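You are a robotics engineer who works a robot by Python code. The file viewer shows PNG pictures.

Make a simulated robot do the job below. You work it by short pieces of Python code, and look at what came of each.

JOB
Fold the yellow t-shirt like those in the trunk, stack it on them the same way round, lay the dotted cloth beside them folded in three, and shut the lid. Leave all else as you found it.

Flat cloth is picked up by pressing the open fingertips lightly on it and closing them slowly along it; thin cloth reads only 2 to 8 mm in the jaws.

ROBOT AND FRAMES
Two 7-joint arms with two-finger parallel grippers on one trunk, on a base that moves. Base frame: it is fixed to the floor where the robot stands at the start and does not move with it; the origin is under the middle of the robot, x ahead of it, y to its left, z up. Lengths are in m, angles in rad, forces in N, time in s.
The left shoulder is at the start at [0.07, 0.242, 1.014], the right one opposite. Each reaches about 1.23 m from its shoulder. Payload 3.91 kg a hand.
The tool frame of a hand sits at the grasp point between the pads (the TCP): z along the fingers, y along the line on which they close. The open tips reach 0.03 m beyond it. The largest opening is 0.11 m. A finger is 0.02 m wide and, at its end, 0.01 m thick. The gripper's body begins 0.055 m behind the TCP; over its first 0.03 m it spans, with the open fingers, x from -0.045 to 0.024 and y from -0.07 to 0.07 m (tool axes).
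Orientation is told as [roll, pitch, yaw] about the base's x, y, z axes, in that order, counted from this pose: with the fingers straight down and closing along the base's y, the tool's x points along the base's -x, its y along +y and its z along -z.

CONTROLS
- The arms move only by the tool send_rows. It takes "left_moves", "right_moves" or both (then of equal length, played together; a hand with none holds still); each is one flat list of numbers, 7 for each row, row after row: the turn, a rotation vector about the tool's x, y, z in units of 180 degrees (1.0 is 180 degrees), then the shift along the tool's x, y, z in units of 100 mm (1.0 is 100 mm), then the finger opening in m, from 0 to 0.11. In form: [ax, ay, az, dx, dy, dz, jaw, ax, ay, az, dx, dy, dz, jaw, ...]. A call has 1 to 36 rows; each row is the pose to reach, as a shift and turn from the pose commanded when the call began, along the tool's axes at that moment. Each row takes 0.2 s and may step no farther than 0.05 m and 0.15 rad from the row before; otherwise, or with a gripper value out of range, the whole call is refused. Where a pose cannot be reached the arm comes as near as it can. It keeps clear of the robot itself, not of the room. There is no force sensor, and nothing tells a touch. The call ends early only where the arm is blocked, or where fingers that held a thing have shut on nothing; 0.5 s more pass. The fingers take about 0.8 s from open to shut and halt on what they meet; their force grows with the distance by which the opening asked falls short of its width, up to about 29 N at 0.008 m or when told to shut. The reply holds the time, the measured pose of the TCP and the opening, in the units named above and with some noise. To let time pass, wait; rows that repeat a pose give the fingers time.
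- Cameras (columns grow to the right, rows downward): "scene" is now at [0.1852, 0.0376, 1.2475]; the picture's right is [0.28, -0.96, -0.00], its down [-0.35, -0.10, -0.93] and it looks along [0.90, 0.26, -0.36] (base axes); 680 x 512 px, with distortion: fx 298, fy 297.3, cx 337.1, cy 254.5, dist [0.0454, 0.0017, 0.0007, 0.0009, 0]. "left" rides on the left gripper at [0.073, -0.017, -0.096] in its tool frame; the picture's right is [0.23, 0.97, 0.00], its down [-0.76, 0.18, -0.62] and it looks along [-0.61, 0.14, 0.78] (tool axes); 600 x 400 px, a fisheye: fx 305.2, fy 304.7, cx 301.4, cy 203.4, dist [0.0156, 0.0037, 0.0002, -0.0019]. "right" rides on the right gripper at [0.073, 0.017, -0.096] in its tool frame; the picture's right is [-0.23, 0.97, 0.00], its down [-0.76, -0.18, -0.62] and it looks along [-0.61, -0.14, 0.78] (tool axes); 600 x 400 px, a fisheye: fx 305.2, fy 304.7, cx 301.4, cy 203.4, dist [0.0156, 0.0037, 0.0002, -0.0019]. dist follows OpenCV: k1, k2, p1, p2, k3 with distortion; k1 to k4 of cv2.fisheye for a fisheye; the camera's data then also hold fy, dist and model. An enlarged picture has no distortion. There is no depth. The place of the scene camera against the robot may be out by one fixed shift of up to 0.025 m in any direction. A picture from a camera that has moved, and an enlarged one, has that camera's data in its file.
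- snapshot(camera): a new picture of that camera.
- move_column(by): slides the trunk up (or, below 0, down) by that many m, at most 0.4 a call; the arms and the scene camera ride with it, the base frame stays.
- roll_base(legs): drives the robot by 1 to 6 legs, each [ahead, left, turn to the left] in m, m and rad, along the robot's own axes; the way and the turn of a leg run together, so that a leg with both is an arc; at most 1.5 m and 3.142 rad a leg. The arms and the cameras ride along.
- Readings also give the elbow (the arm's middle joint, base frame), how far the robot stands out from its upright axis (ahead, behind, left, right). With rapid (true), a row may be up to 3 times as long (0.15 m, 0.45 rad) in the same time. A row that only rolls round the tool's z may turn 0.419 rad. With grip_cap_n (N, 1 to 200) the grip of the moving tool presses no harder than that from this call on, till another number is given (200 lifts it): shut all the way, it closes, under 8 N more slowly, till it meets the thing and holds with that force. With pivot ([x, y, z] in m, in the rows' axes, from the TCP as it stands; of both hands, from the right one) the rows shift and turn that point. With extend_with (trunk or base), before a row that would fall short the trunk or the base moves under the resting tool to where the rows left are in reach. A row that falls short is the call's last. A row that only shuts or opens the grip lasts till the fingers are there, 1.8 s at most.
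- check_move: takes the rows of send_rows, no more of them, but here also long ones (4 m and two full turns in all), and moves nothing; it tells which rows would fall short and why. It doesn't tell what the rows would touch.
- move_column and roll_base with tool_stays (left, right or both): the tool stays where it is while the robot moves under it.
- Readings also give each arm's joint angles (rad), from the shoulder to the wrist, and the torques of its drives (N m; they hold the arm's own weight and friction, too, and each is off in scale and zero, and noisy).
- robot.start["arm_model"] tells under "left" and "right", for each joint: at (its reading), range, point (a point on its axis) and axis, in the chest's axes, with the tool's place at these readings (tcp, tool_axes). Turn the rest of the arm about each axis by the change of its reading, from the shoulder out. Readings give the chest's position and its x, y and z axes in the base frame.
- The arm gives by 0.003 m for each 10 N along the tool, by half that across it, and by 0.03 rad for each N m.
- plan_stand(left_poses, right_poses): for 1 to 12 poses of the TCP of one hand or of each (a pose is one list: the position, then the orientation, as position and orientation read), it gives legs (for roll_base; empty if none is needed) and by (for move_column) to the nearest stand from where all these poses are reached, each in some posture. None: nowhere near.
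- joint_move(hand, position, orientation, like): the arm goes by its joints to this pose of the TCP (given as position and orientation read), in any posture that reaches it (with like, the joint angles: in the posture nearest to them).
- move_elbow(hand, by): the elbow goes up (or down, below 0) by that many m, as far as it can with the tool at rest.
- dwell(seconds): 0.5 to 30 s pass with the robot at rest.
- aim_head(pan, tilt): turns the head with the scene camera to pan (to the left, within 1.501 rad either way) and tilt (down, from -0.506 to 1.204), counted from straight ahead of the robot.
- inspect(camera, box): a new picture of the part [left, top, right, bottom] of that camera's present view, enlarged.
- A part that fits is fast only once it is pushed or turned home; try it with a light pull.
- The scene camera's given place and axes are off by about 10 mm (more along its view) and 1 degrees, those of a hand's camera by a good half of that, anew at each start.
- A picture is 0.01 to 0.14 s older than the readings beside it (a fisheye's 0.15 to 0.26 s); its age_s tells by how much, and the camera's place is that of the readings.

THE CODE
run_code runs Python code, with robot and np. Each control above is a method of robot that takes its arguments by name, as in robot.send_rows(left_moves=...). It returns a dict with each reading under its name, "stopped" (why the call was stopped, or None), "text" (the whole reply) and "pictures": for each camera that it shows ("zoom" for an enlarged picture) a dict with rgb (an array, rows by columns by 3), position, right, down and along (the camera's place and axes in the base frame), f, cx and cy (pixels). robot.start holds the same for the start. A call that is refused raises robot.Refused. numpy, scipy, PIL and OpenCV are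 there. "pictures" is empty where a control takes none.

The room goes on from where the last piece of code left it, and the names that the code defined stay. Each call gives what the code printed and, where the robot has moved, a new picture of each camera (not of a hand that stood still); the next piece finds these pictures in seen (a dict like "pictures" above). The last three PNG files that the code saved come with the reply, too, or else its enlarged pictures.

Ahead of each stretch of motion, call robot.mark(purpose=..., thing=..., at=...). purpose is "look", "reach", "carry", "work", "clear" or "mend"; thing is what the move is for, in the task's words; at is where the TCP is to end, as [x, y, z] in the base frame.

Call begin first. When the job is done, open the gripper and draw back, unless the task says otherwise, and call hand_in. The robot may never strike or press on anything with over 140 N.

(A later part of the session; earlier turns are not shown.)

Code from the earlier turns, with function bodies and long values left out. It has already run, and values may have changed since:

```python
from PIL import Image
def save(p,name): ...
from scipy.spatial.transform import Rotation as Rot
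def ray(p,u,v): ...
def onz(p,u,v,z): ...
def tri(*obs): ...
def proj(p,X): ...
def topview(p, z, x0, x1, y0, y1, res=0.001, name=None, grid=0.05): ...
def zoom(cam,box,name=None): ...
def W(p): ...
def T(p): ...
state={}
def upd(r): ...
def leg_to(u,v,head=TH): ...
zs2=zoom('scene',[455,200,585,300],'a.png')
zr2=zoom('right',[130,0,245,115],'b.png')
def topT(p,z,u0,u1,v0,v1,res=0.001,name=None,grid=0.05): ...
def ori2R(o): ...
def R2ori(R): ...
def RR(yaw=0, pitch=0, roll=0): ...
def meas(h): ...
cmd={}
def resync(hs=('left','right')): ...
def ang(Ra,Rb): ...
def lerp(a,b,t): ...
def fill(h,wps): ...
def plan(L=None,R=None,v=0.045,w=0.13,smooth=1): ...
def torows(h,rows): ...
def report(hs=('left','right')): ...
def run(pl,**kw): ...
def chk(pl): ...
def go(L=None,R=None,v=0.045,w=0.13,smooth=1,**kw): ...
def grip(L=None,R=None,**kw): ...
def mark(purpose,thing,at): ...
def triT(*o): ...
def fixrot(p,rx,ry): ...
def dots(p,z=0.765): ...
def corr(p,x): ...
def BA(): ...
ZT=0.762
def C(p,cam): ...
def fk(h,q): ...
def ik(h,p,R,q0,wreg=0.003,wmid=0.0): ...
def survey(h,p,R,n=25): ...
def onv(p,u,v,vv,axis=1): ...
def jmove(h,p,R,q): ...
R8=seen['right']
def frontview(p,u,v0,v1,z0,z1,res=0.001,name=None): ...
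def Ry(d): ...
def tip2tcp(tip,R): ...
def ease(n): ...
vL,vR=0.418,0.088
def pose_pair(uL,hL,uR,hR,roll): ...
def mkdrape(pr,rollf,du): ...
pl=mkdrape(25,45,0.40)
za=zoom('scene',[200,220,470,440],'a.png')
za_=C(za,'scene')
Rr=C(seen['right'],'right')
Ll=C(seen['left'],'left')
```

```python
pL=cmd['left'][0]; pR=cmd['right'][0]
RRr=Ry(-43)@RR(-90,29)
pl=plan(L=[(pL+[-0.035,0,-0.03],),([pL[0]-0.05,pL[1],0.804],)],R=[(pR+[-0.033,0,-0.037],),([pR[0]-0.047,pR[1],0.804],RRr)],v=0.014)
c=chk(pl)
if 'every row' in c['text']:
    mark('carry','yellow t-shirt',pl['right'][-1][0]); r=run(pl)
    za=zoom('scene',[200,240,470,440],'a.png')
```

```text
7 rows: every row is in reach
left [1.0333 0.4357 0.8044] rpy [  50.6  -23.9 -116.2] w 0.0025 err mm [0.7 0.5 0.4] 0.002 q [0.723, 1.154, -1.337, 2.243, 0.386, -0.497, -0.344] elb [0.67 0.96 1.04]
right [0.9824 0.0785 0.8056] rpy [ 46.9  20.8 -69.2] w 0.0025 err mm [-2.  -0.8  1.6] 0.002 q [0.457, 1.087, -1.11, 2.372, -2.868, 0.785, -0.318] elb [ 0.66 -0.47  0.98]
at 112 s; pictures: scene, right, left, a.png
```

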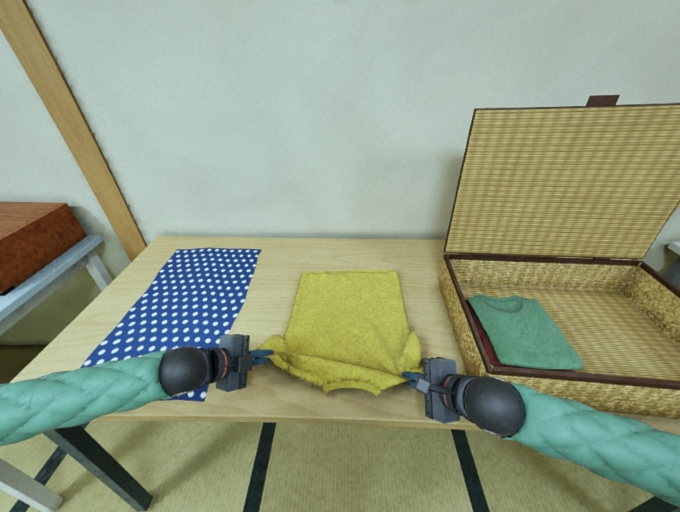

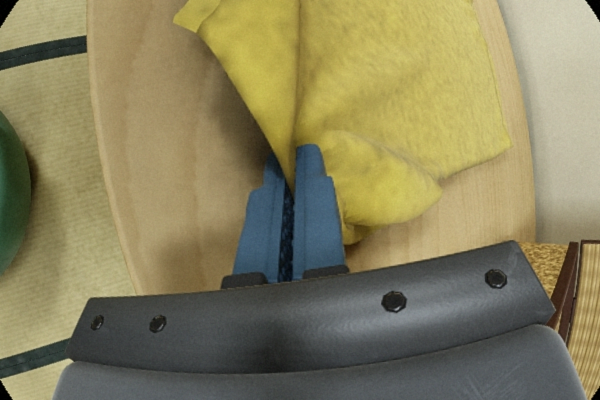

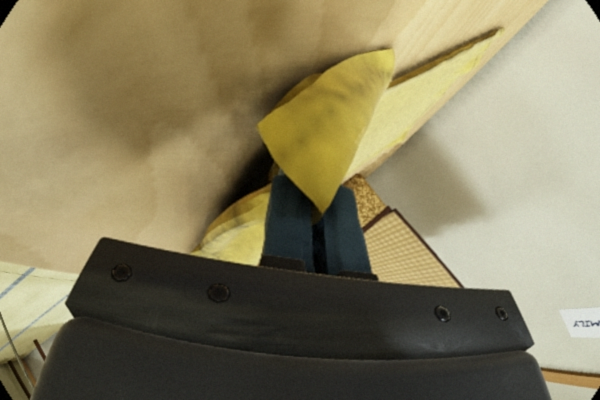

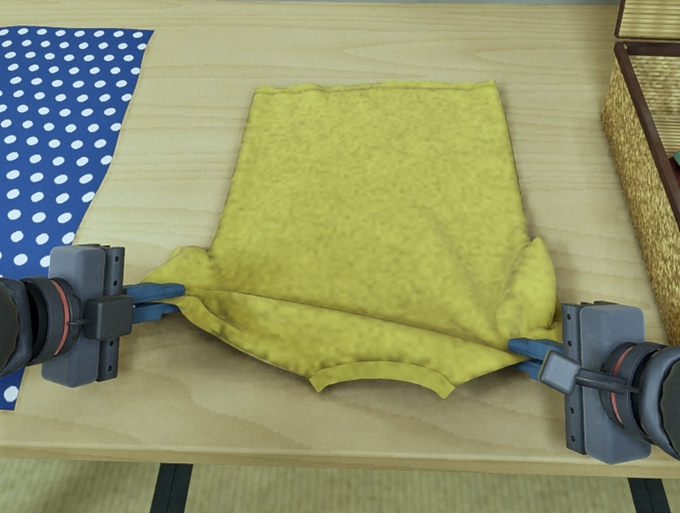

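```python
pL,RL,_=cmd['left']; pR,RRr,_=cmd['right']
mark('clear','yellow t-shirt',[1.0,0.0,0.99])
r=grip(L=0.02,R=0.02)
pl=plan(L=[(pL-0.05*RL[:,2],RL,0.02),([1.03,0.52,0.98],Ry(-15)@RR(-90,-20),0.05)],R=[(pR-0.05*RRr[:,2],RRr,0.02),([1.0,-0.02,1.0],Ry(-15)@RR(-90,20),0.05)],v=[0.015,0.04])
c=chk(pl)
if 'every row' in c['text']:
    r=run(pl)
    za=zoom('scene',[215,250,465,430],'a.png')
    _=topT(C(za,'scene'),ZT+0.004,0.88,1.5,-0.08,0.56,0.001,'b.png')
```

```text
left [1.0333 0.4349 0.8041] rpy [  50.5  -24.  -116.2] w 0.0196 err mm [ 0.7 -0.3  0.1] 0.004 q [0.723, 1.152, -1.337, 2.243, 0.387, -0.497, -0.344] elb [0.67 0.96 1.04]
right [0.9823 0.0786 0.8055] rpy [ 46.8  20.8 -69.3] w 0.0194 err mm [-2.1 -0.7  1.5] 0.001 q [0.457, 1.087, -1.11, 2.372, -2.866, 0.787, -0.318] elb [ 0.66 -0.47  0.98]
8 rows: every row is in reach
left [1.0306 0.5201 0.9804] rpy [ 16.  -19.3 -95.4] w 0.0497 err mm [0.6 0.1 0.4] 0.001 q [1.182, 1.274, -1.304, 2.313, 1.384, -1.131, -0.602] elb [0.68 0.99 1.16]
right [ 0.9987 -0.0216  1.0003] rpy [ 15.9  19.4 -84.4] w 0.05 err mm [-1.3 -1.6  0.3] 0.005 q [0.909, 1.271, -0.974, 2.41, -1.787, 1.246, -0.524] elb [ 0.68 -0.51  1.13]
at 116 s; pictures: scene, right, left, a.png, b.png
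```

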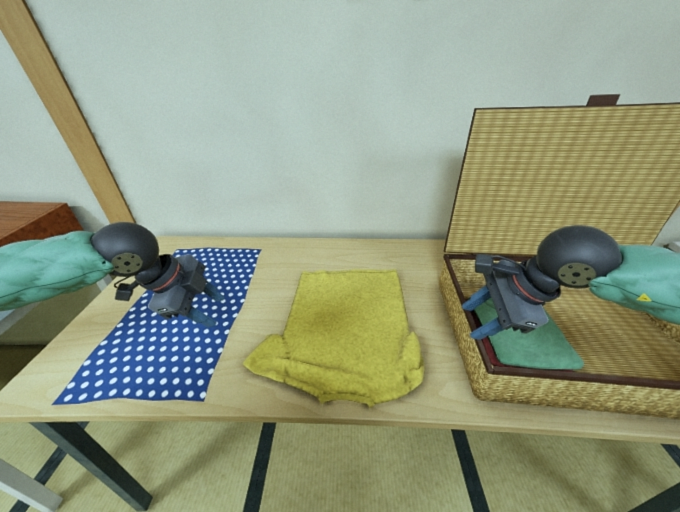

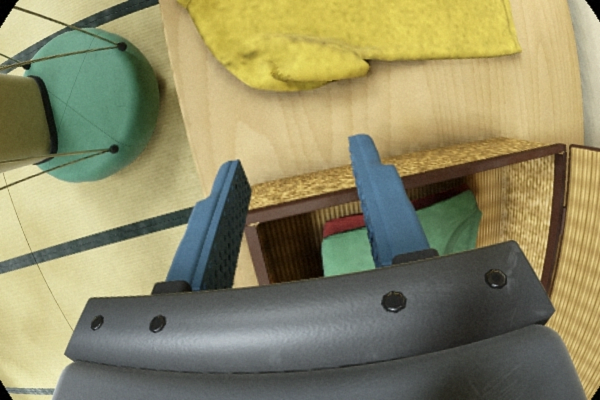

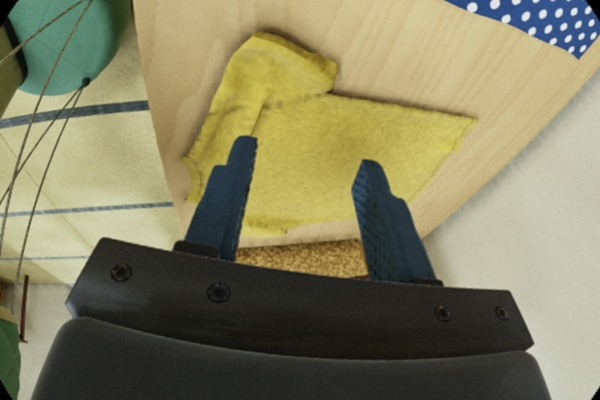

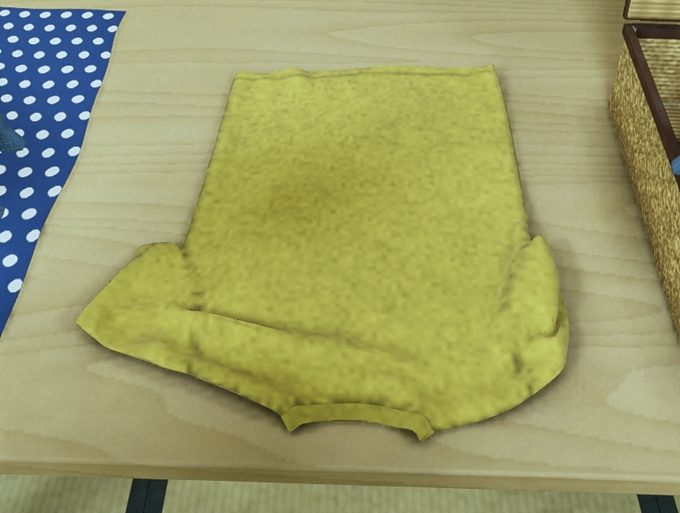

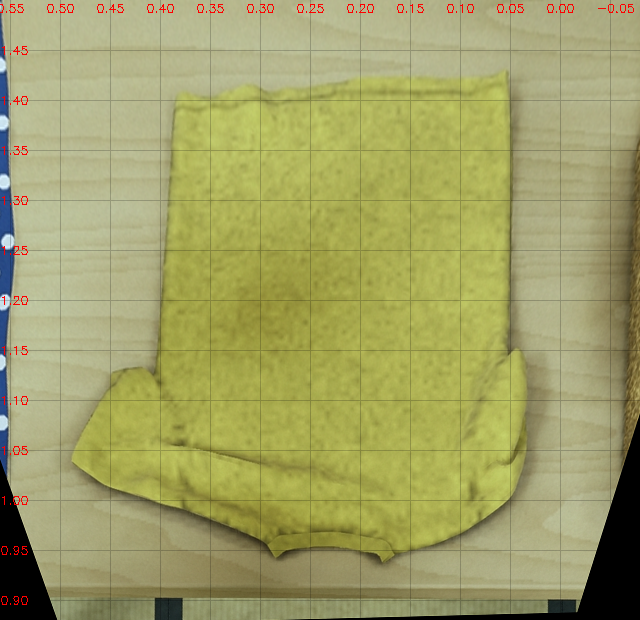

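```python
S10,L10,R10=seen['scene'],seen['left'],seen['right']
z10=za
zb=zoom('right',[200,0,400,130],'a.png')
zc=zoom('left',[170,20,360,210],'b.png')
zd=zoom('scene',[355,315,455,410],'c.png')
```

```text
at 116 s; pictures: a.png, b.png, c.png
```

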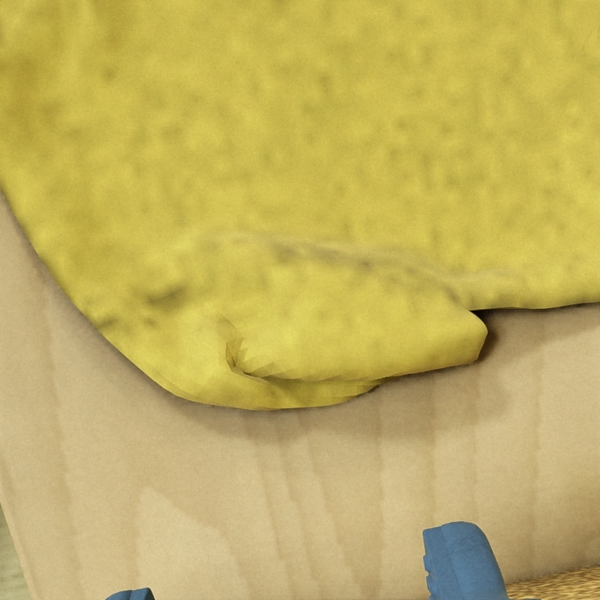

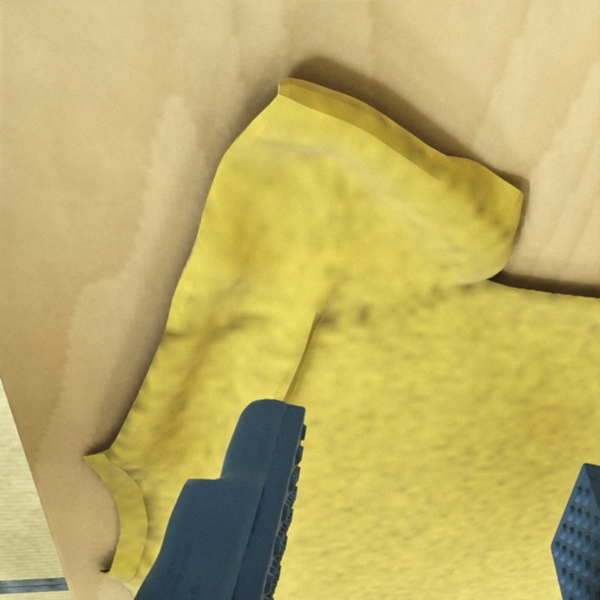

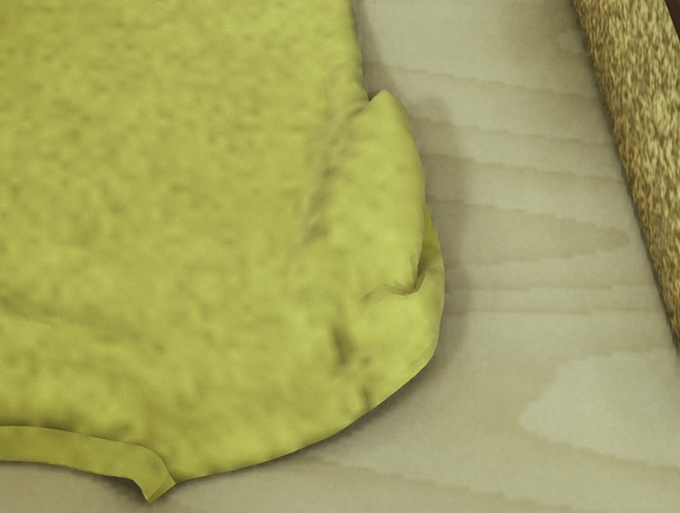

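```python
a_,b_=C(zs2,'scene'),C(zr2,'right')
print('neck L',triT((a_,150,79),(b_,478,520)),'neck R',triT((a_,334,82),(b_,351,549)))
print('far-left',triT((a_,90,105),(b_,513,478)),'far-right',triT((a_,433,102),(b_,278,533)))
print('near-left',triT((a_,213,400),(b_,380,137)),'near-right',triT((a_,598,395),(b_,123,210)))
ims=[topT(p,0.79,0.92,1.45,-0.68,-0.02,0.001) for p in (b_,C(R8,'right'))]
Image.fromarray(ims[0]).save('a.png');Image.fromarray(ims[1]).save('b.png')
```

```text
neck L (array([ 1.2738, -0.1684,  0.8033]), [0.0023, 0.0023]) neck R (array([ 1.2734, -0.2751,  0.8037]), [0.0024, 0.0024])
far-left (array([ 1.2508, -0.129 ,  0.8029]), [0.0009, 0.0009]) far-right (array([ 1.2482, -0.3195,  0.8123]), [0.0015, 0.0015])
near-left (array([ 1.0395, -0.1343,  0.8042]), [0.001, 0.001]) near-right (array([ 1.0385, -0.3112,  0.8162]), [0.0028, 0.0028])
at 116 s; pictures: a.png, b.png
```

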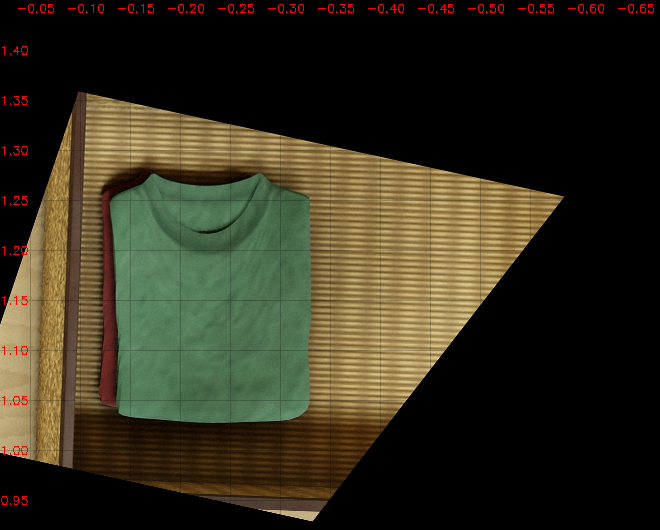

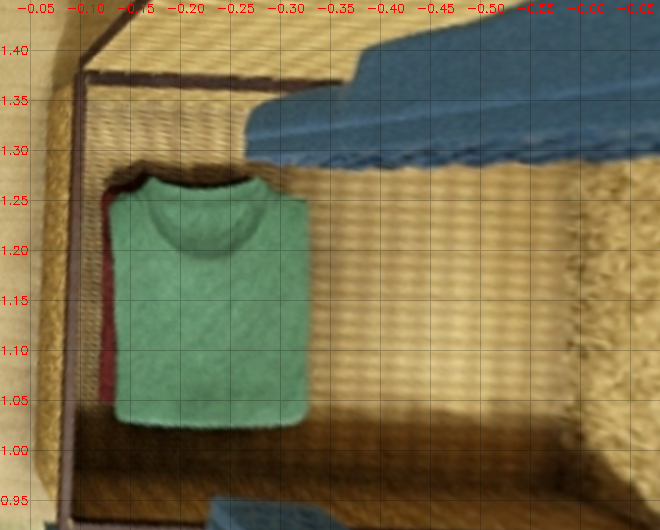

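```python
hL=np.array([1.385,0.372,ZT+0.085]); hR=np.array([1.058,0.461,ZT+0.085])
pl=plan(L=[([1.3,0.44,0.96],RR(-35,-5),0.045),(hL,RR(0),0.04)],R=[([1.02,0.3,0.97],RR(-45,5),0.045),(hR,RR(-25),0.04)],v=0.042,w=0.12)
c=chk(pl)
if 'every row' in c['text']:
    mark('reach','yellow t-shirt',hL); r=run(pl)
```

```text
14 rows: every row is in reach
left [1.386  0.3725 0.846 ] rpy [-0.2  0.3 -0.1] w 0.0407 err mm [ 1.   0.5 -1. ] 0.006 q [1.258, 0.44, -1.381, 1.223, 1.285, -1.52, 0.745] elb [0.99 0.68 1.08]
right [1.0572 0.461  0.8473] rpy [  0.   -0.1 -25.1] w 0.041 err mm [-0.8 -0.   0.3] 0.003 q [1.189, 0.147, -1.513, 1.735, -1.958, 1.63, -1.122] elb [ 1.02 -0.04  1.03]
at 120 s; pictures: scene, right, left
```

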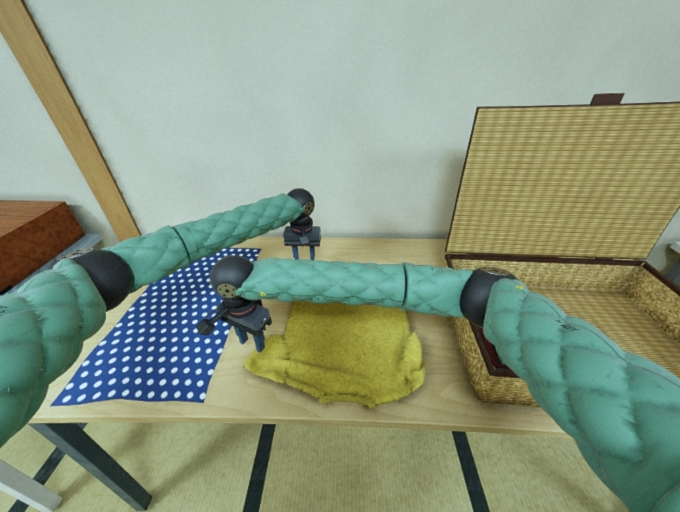

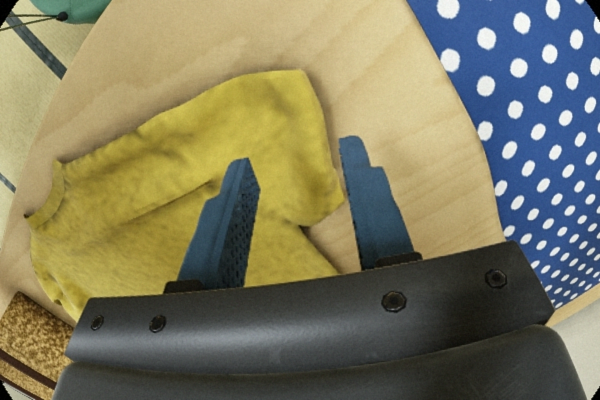

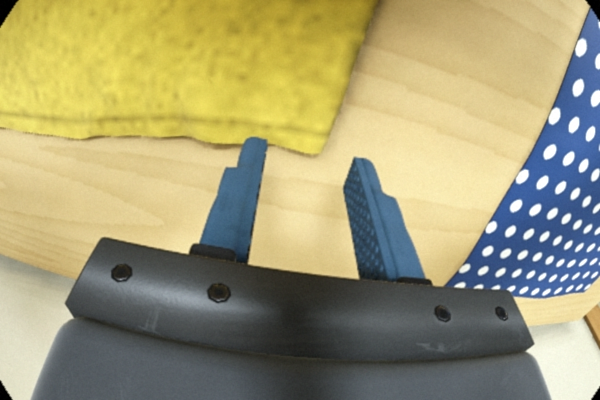

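```python
S11,L11,R11=seen['scene'],seen['left'],seen['right']
Lc,Rc,Sc=C(L11,'left'),C(R11,'right'),C(z10,'scene')
print('hem corner',triT((Lc,319,155),(Sc,236,72)),T(onz(Lc,319,155,ZT+0.003)).round(4),T(onz(Lc,380,0,ZT+0.003)).round(4))
print('cuff top',triT((Rc,302,70),(Sc,77,322),(C(zc,'left'),279,92)))
print('cuff low',triT((Rc,344,200),(Sc,140,245),(C(zc,'left'),522,195)))
print('neck',triT((Rc,54,160),(Sc,290,432)))
_=topT(Rc,ZT+0.008,0.92,1.2,0.25,0.6,0.0005,'a.png',0.025)
```

```text
hem corner (array([1.4079, 0.3863, 0.7634]), [0.0014, 0.0014]) [1.4071 0.3874 0.765 ] [1.3006 0.3966 0.765 ]
cuff top (array([1.0293, 0.4828, 0.7807]), [0.0018, 0.0007, 0.002])
cuff low (array([1.1256, 0.4475, 0.7694]), [0.0004, 0.0002, 0.0003])
neck (array([0.9444, 0.2837, 0.7642]), [0.0013, 0.0013])
at 120 s; pictures: a.png
```

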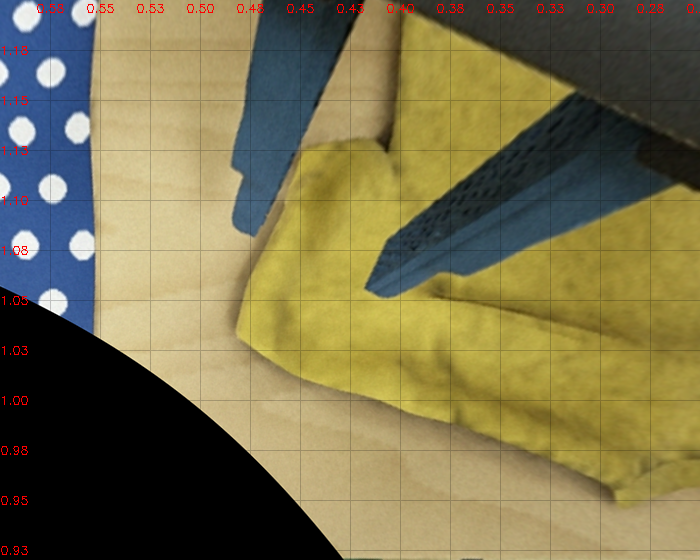

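```python
gL=np.array([1.388,0.3745,0.7905]); gR=np.array([1.056,0.465,0.789])
mark('reach','yellow t-shirt',gL)
r=upd(robot.move_elbow(hand='right',by=0.15)); report(['right'])
t0={h:np.array(state[h+'_joint torques']) for h in cmd}
r=go(L=[(gL+[0,0,0.012],RR(0),0.04),(gL,RR(0),0.04)],R=[(gR+[0,0,0.012],RR(-22),0.04),(gR,RR(-22),0.04)],v=[0.02,0.006])
for h in cmd: print(h,(np.array(state[h+'_joint torques'])-t0[h]).round(1))
```

```text
right [1.0569 0.461  0.8478] rpy [ -0.1  -0.3 -25.1] w 0.041 err mm [-1.1  0.   0.8] 0.006 q [1.504, 0.112, -1.847, 1.737, -1.702, 1.306, -1.035] elb [ 1.05 -0.02  1.18]
left [1.3885 0.3745 0.7923] rpy [-0.3  0.1 -0.2] w 0.0409 err mm [0.5 0.  1.8] 0.006 q [1.216, 0.419, -1.4, 1.164, 1.262, -1.456, 0.716] elb [0.98 0.67 1.06]
right [1.0551 0.4649 0.7923] rpy [ -0.2   0.1 -21.9] w 0.041 err mm [-0.9 -0.1  3.3] 0.005 q [1.443, 0.091, -1.888, 1.684, -1.749, 1.262, -1.101] elb [ 1.05 -0.01  1.15]
left [-2.8  0.8 -1.6 -0.3 -0.1 -0.4  0.1]
right [-4.1 -1.5 -4.5  1.7  0.3 -0.2  0.1]
at 122 s; pictures: scene, right, left
```

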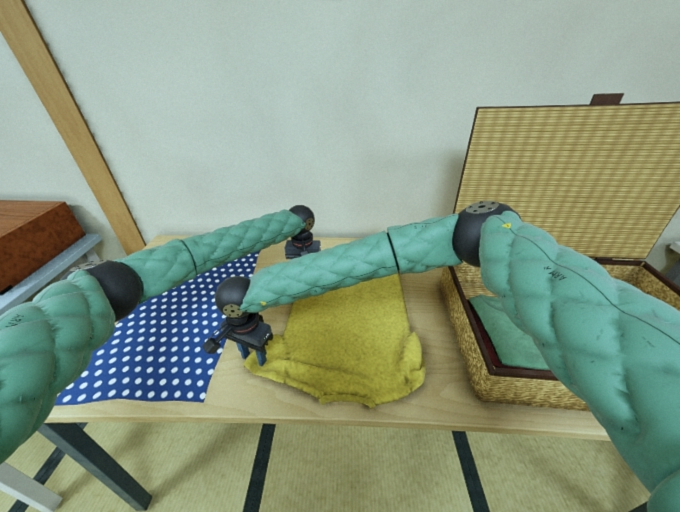

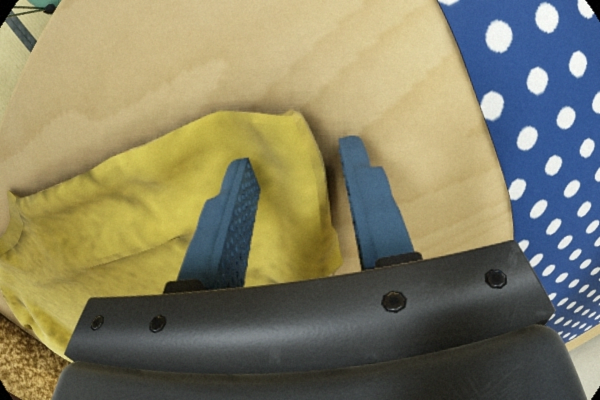

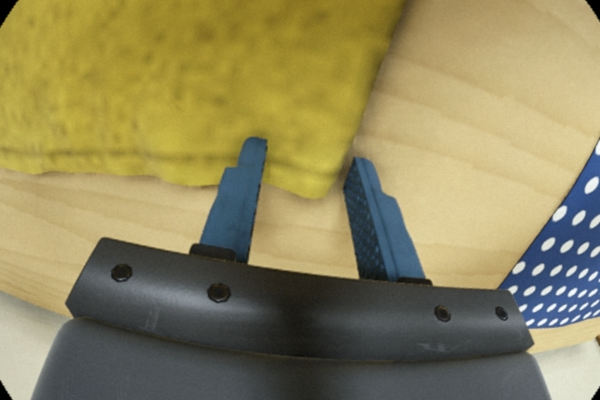

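```python
def pinchrows(h,keep=0,n=5):
    # keep: +1/-1 -> the finger on that side of tool y stays put (fraction allowed); 0 -> symmetric
    p,R,j=cmd[h]; rows=[]
    for k in range(1,n+1):
        jj=j*(1-k/n); rows.append((p+R[:,1]*keep*(j-jj)/2,R,jj))
    return rows+[rows[-1]]
mark('work','yellow t-shirt',gL)
r=run({'left':pinchrows('left',-0.7),'right':pinchrows('right',-0.7)})
```

```text
left [1.3891 0.3614 0.7923] rpy [-0.2  0.   0.1] w 0.0036 err mm [1.1 0.9 1.8] 0.004 q [1.216, 0.4, -1.398, 1.155, 1.253, -1.457, 0.731] elb [0.99 0.66 1.06]
right [1.0498 0.4531 0.7924] rpy [ -0.1  -0.1 -21.8] w 0.0041 err mm [-0.9  1.1  3.4] 0.004 q [1.447, 0.112, -1.895, 1.716, -1.763, 1.258, -1.089] elb [ 1.05 -0.02  1.15]
at 124 s; pictures: scene, right, left
```

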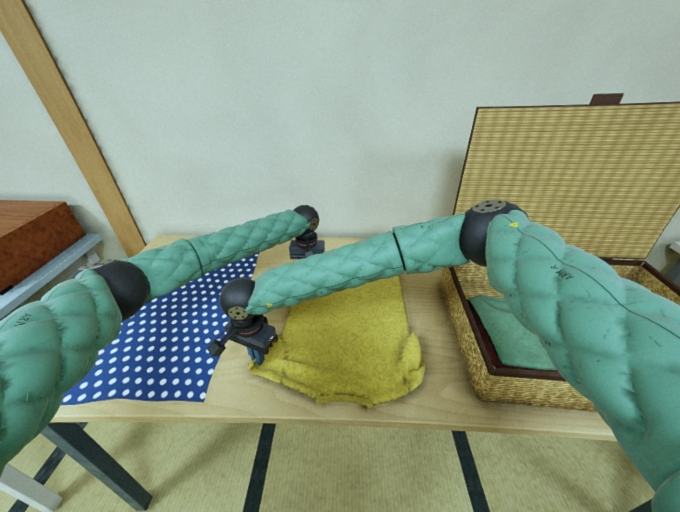

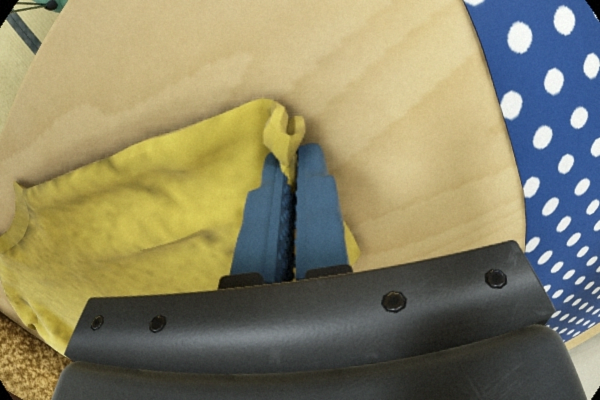

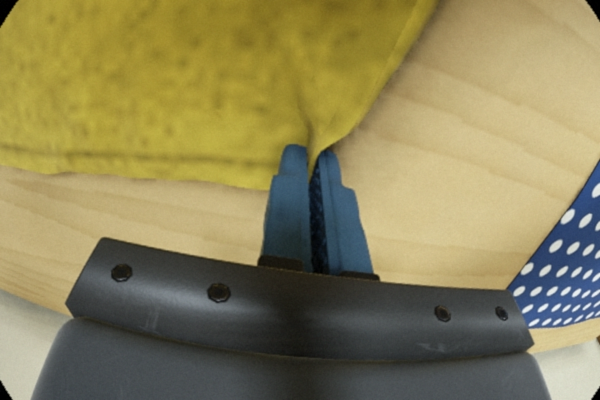

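```python
ZT=0.760
def Rx(d): return Rot.from_euler('x',np.radians(d)).as_matrix()
def tip(h): return cmd[h][0]+0.03*cmd[h][1][:,2]
def arcrows(h,end,H,Rend,n,hook=0.0):
    a=tip(h); a[2]=max(a[2],ZT+0.002); end=np.array(end,float); rows=[]
    for t in np.arange(1,n+1)/n:
        k=0.6*t+0.4*t*t*(3-2*t); th=np.pi*k; s_=(1-np.cos(th))/2
        p=a+(end-a)*s_+np.array([0,0,H*np.sin(th)])
        R=lerp(cmd[h],(cmd[h][0],Rend,0),k)[1]; rows.append((tip2tcp(p,R),R,0.0))
    return rows
pl={'left':arcrows('left',[1.387,0.274,ZT+0.014],0.036,Rx(25)@RR(2),16),'right':arcrows('right',[1.046,0.199,ZT+0.016],0.105,Rx(25)@RR(20),16)}
c=chk(pl)
if 'every row' in c['text']:
    mark('work','yellow t-shirt',pl['right'][-1][0]); r=run(pl)
    za=zoom('scene',[215,250,465,430],'a.png')
    _=topT(C(za,'scene'),ZT+0.008,0.88,1.5,-0.08,0.56,0.001,'b.png')
```

```text
16 rows: every row is in reach
left [1.3873 0.2606 0.8011] rpy [24.8 -0.9  1.9] w 0.0034 err mm [ 0.3 -0.7 -0.1] 0.004 q [1.304, 0.143, -1.583, 0.988, 1.084, -1.705, 0.899] elb [1.03 0.53 1.08]
right [1.0457 0.1845 0.8038] rpy [23.7 -8.2 18.4] w 0.0041 err mm [-0.3 -1.8  0.6] 0.004 q [1.424, 0.77, -1.916, 2.091, -1.815, 0.815, -2.129] elb [ 0.92 -0.35  1.16]
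at 128 s; pictures: scene, right, left, a.png, b.png
```

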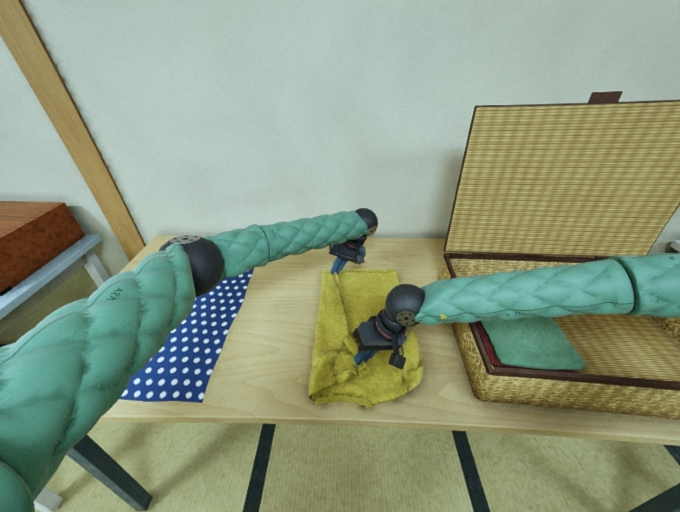

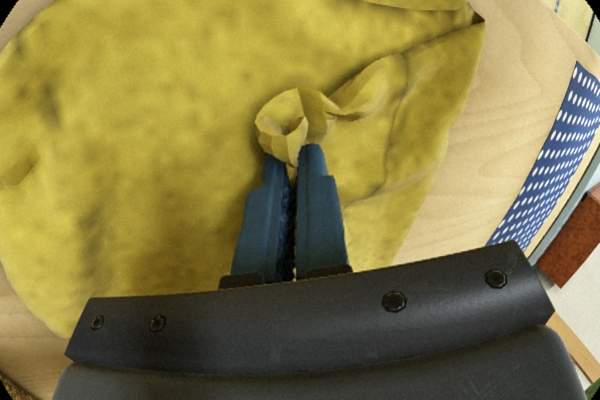

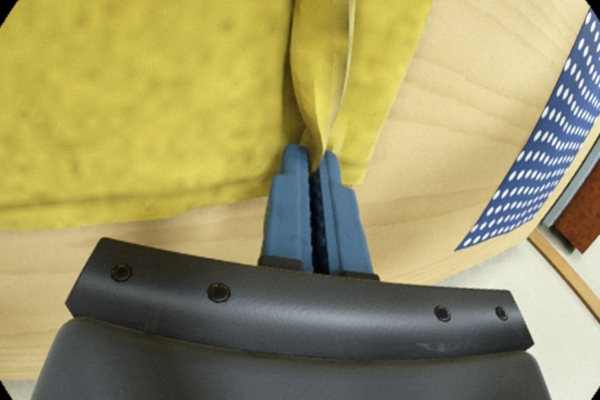

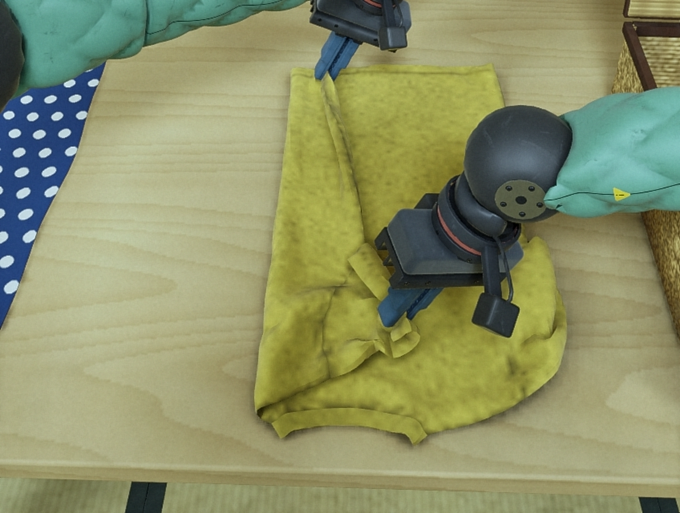

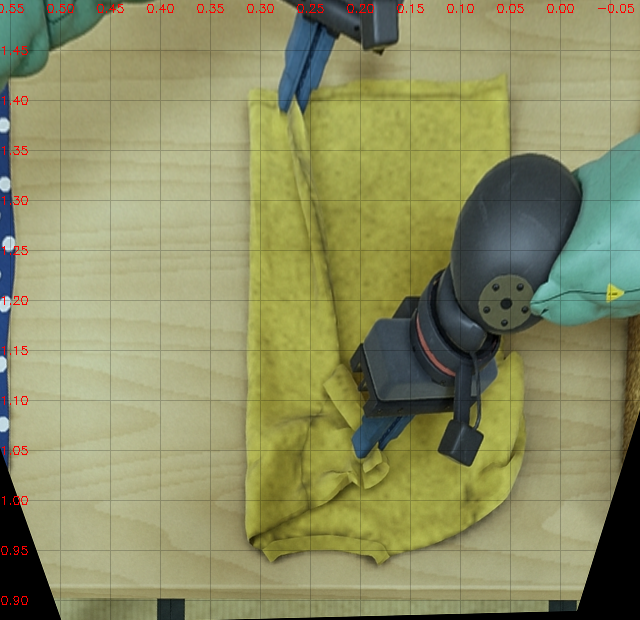

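```python
pL,RL,_=cmd['left']; pR,RRr,_=cmd['right']
mark('work','yellow t-shirt',pR+[0,0.02,0])
r=go(L=[(pL+[0,0.008,0.006],),(pL+[0,0.011,0.0],)],R=[(pR+[0,0.014,0.014],),(pR+[0,0.021,0.0],)],v=0.009,smooth=0)
pL=cmd['left'][0]; pR=cmd['right'][0]
mark('clear','yellow t-shirt',pR+[0,-0.07,0.09])
rel=lambda p,R:[(p+[0,-0.006,0.002],R,0.015),(p+[0,-0.012,0.004],R,0.03),(p+[0,-0.02,0.006],R,0.035),(p+[0,-0.032,0.009],R,0.035),(p+[0,-0.046,0.016],R,0.035),(p+[0,-0.06,0.04],R,0.04),(p+[0,-0.075,0.075],R,0.04)]
r=run({'left':rel(pL,RL),'right':rel(pR,RRr)})
za=zoom('scene',[215,250,465,430],'a.png')
_=topT(C(za,'scene'),ZT+0.008,0.88,1.5,-0.08,0.56,0.001,'b.png')
```

```text
left [1.3868 0.2725 0.8014] rpy [24.8 -0.9  2. ] w 0.0034 err mm [-0.2  0.2  0.2] 0.004 q [1.311, 0.162, -1.599, 1.005, 1.098, -1.696, 0.901] elb [1.03 0.54 1.09]
right [1.0448 0.2061 0.8048] rpy [23.6 -8.3 18.4] w 0.0041 err mm [-1.2 -1.2  1.6] 0.003 q [1.417, 0.731, -1.904, 2.082, -1.833, 0.824, -2.089] elb [ 0.94 -0.33  1.15]
left [1.3859 0.1965 0.8771] rpy [24.9 -0.7  1.9] w 0.0405 err mm [-1.1 -0.8  0.9] 0.003 q [1.375, 0.063, -1.564, 0.967, 1.134, -1.791, 0.92] elb [1.04 0.48 1.12]
right [1.0437 0.1306 0.8802] rpy [23.9 -8.2 18.3] w 0.0401 err mm [-2.3 -1.8  2. ] 0.005 q [1.518, 0.902, -1.876, 2.176, -1.674, 0.885, -2.229] elb [ 0.88 -0.4   1.2 ]
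at 132 s; pictures: scene, right, left, a.png, b.png
```

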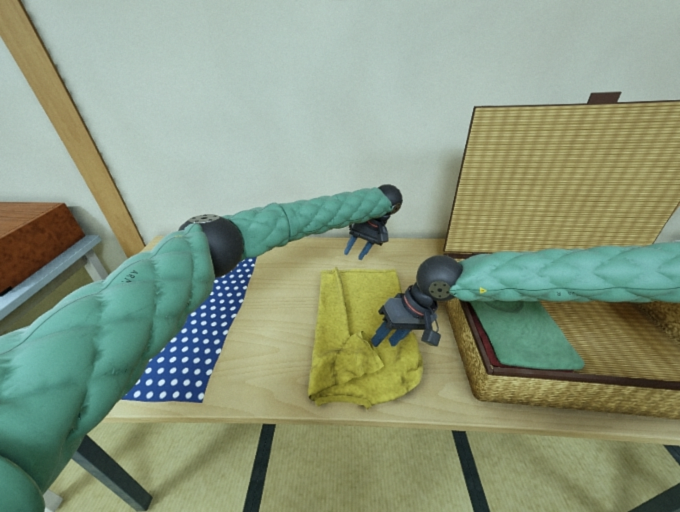

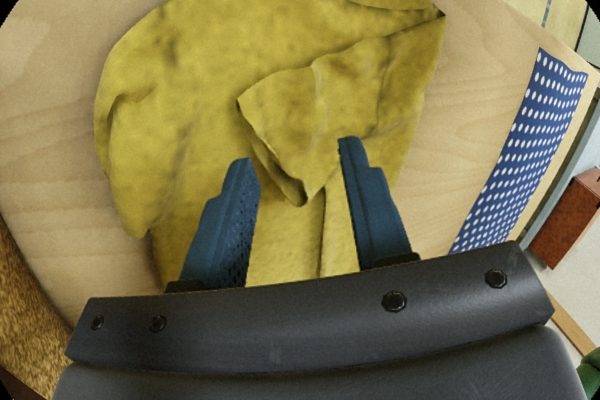

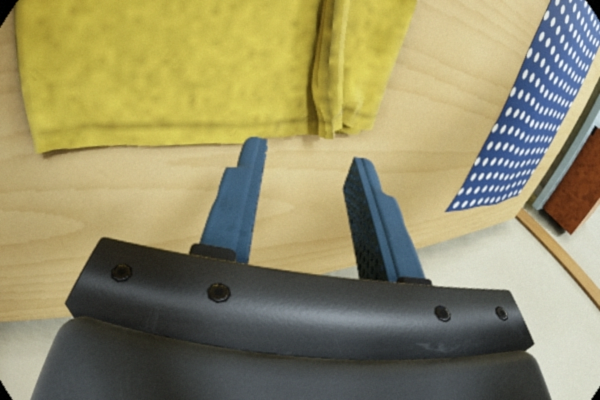

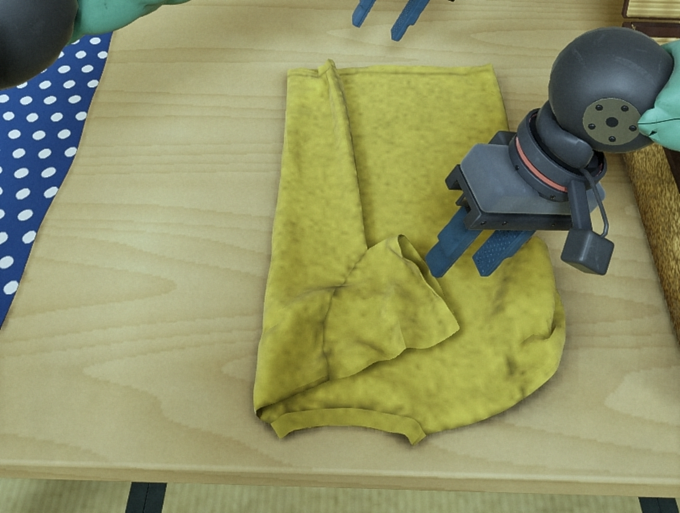

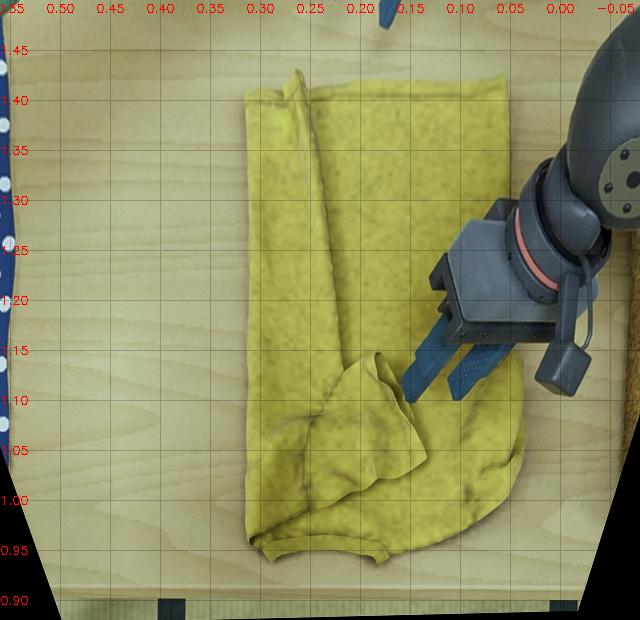

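```python
hL=np.array([1.398,0.069,ZT+0.08]); hR=np.array([1.04,0.055,ZT+0.085])
pl=plan(L=[(hL,Ry(-4)@RR(0),0.04)],R=[(hR,RR(0),0.055)],v=0.03,w=0.1)
c=chk(pl)
if 'every row' in c['text']:
    mark('reach','yellow t-shirt',hL); r=run(pl)
    S12,L12,R12=seen.get('scene'),r['pictures'].get('left'),r['pictures'].get('right')
```

```text
6 rows: every row is in reach
left [1.3974 0.0685 0.8406] rpy [-0.1 -3.7  0. ] w 0.0405 err mm [-0.6 -0.5  0.6] 0.005 q [1.285, -0.038, -1.405, 0.86, 1.185, -1.461, 0.874] elb [1.03 0.43 1.08]
right [1.0385 0.054  0.8467] rpy [0.  0.1 0.1] w 0.0551 err mm [-1.5 -1.   1.7] 0.002 q [1.59, 0.869, -1.998, 2.176, -1.815, 1.229, -1.778] elb [ 0.89 -0.39  1.22]
at 134 s; pictures: scene, right, left
```

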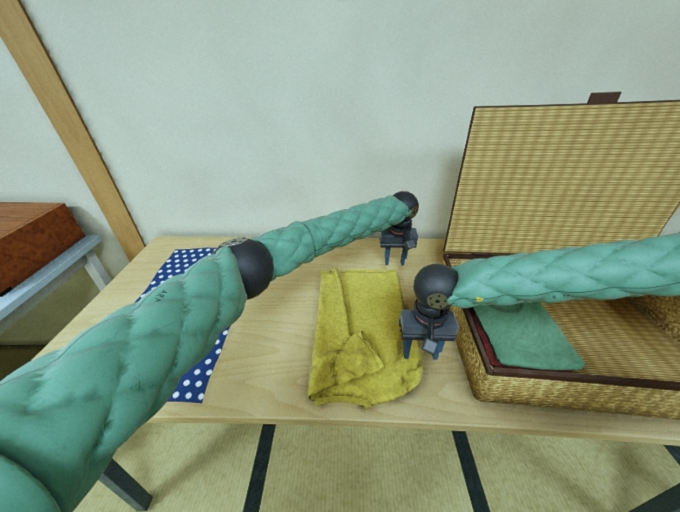

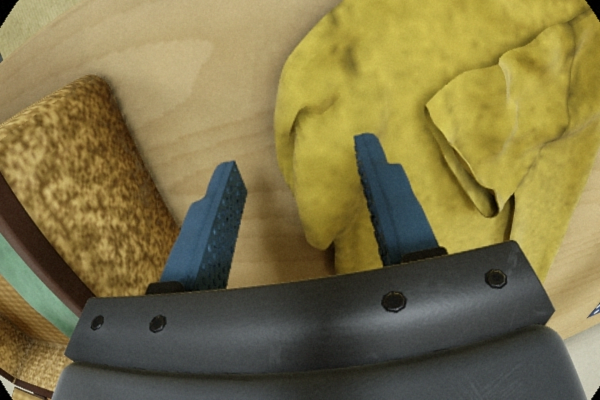

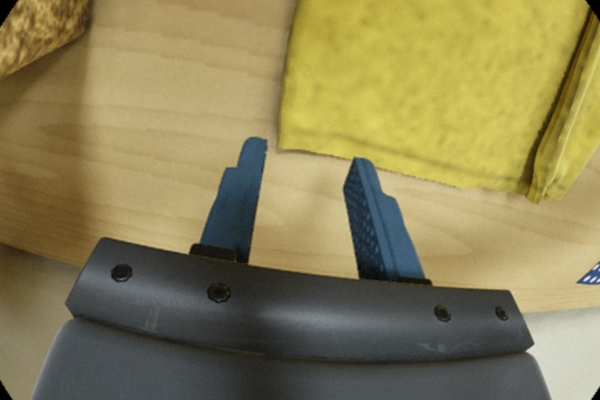

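```python
Lc,Rc,Sc=C(seen['left'],'left'),C(seen['right'],'right'),C(za,'scene')
print('hem corner',triT((Lc,279,149),(Sc,492,64)),T(onz(Lc,279,149,ZT+0.004)).round(4),T(onz(Lc,297,0,ZT+0.004)).round(4))
print('standing corner',triT((Lc,536,203),(Sc,331,59)))
print('sleeve tip',triT((Rc,322,249),(C(zd,'scene'),383,91),(C(zb,'right'),487,335)))
print('dimple',triT((Rc,296,122),(C(zd,'scene'),412,293),(C(zb,'right'),233,366)))
_=topT(Rc,ZT+0.012,0.92,1.2,-0.02,0.33,0.0005,'a.png',0.025)
```

```text
hem corner (array([1.4166, 0.0557, 0.7751]), [0.0004, 0.0004]) [1.4238 0.0564 0.764 ] [1.3292 0.0482 0.764 ]
standing corner (array([1.405 , 0.2598, 0.7875]), [0.0008, 0.0008])
sleeve tip (array([1.1383, 0.0471, 0.7808]), [0.0017, 0.0014, 0.0029])
dimple (array([1.0281, 0.054 , 0.7814]), [0.0048, 0.0025, 0.0029])
at 134 s; pictures: a.png
```

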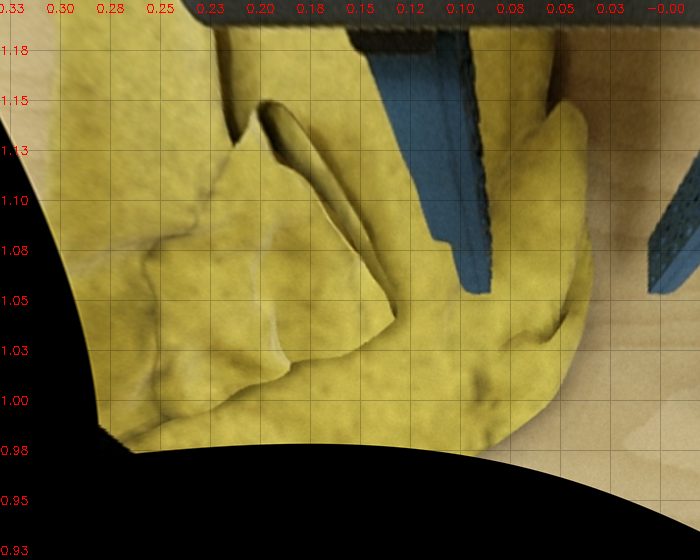

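```python
gL=np.array([1.397,0.065,0.7905]); gR=np.array([1.035,0.051,0.7915])
mark('reach','yellow t-shirt',gL)
r=go(L=[(gL+[0,0,0.012],RR(0),0.036),(gL,RR(0),0.036)],R=[(gR+[0,0,0.012],RR(0),0.046),(gR,RR(0),0.046)],v=[0.02,0.006])
mark('work','yellow t-shirt',gL)
r=run({'left':pinchrows('left',0.7),'right':pinchrows('right',0.7)})
```

```text
left [1.3959 0.0644 0.7922] rpy [ 0.2 -0.1  0.1] w 0.0376 err mm [-1.1 -0.6  1.7] 0.005 q [1.244, -0.098, -1.396, 0.724, 1.192, -1.452, 0.801] elb [1.02 0.4  1.06]
right [1.034  0.0503 0.7931] rpy [0.2 0.2 0.1] w 0.0452 err mm [-1.  -0.7  1.6] 0.004 q [1.529, 0.853, -2.037, 2.138, -1.885, 1.171, -1.773] elb [ 0.9  -0.39  1.2 ]
left [1.3956 0.076  0.7923] rpy [0.2 0.2 0. ] w 0.0029 err mm [-1.4 -1.6  1.8] 0.006 q [1.248, -0.073, -1.415, 0.75, 1.215, -1.45, 0.805] elb [1.02 0.41 1.06]
right [1.0342 0.0662 0.793 ] rpy [ 0.1 -0.1  0. ] w 0.0043 err mm [-0.8 -0.9  1.5] 0.003 q [1.52, 0.824, -2.03, 2.135, -1.895, 1.176, -1.742] elb [ 0.91 -0.37  1.19]
at 138 s; pictures: scene, right, left
```

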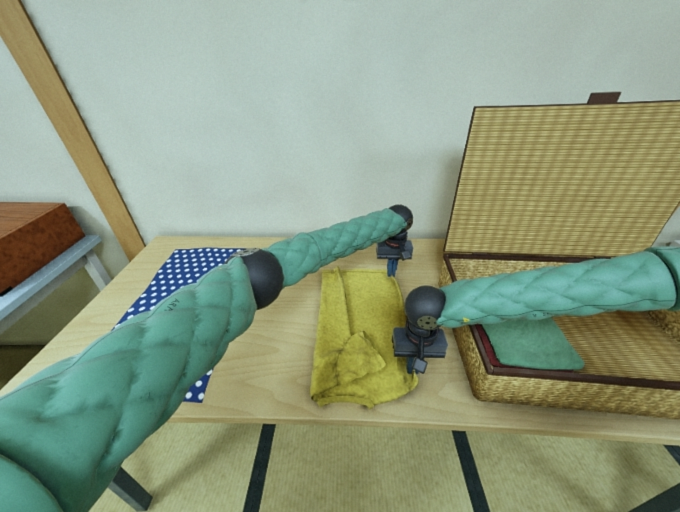

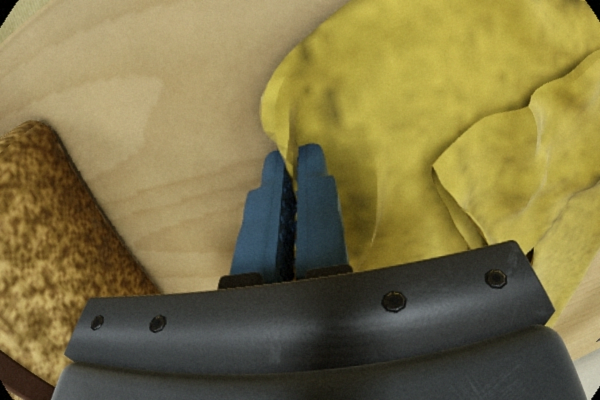

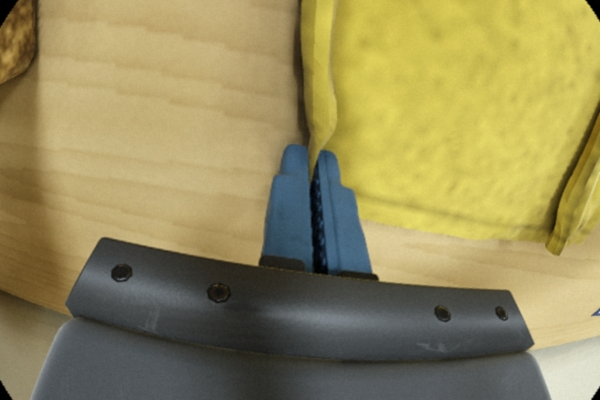

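```python
pl={'left':arcrows('left',[1.396,0.163,ZT+0.014],0.034,Rx(-25)@RR(0),12),'right':arcrows('right',[1.035,0.164,ZT+0.022],0.036,Rx(-25)@RR(0),12)}
c=chk(pl)
if 'every row' in c['text']:
    mark('work','yellow t-shirt',pl['right'][-1][0]); r=run(pl)
    za=zoom('scene',[215,250,465,430],'a.png')
    _=topT(C(za,'scene'),ZT+0.008,0.88,1.5,-0.08,0.56,0.001,'b.png')
```

```text
12 rows: every row is in reach
left [1.3959 0.1751 0.8009] rpy [-25.    0.   -0.1] w 0.0029 err mm [-0.1 -0.6 -0.3] 0.002 q [1.117, 0.211, -1.196, 1.042, 1.384, -1.272, 0.677] elb [0.99 0.57 1.01]
right [1.0342 0.1764 0.8103] rpy [-25.    0.    0.1] w 0.0041 err mm [-0.8 -0.3  1.1] 0.001 q [1.573, 0.424, -2.065, 2.009, -1.772, 1.564, -1.496] elb [ 1.02 -0.19  1.21]
at 141 s; pictures: scene, right, left, a.png, b.png
```

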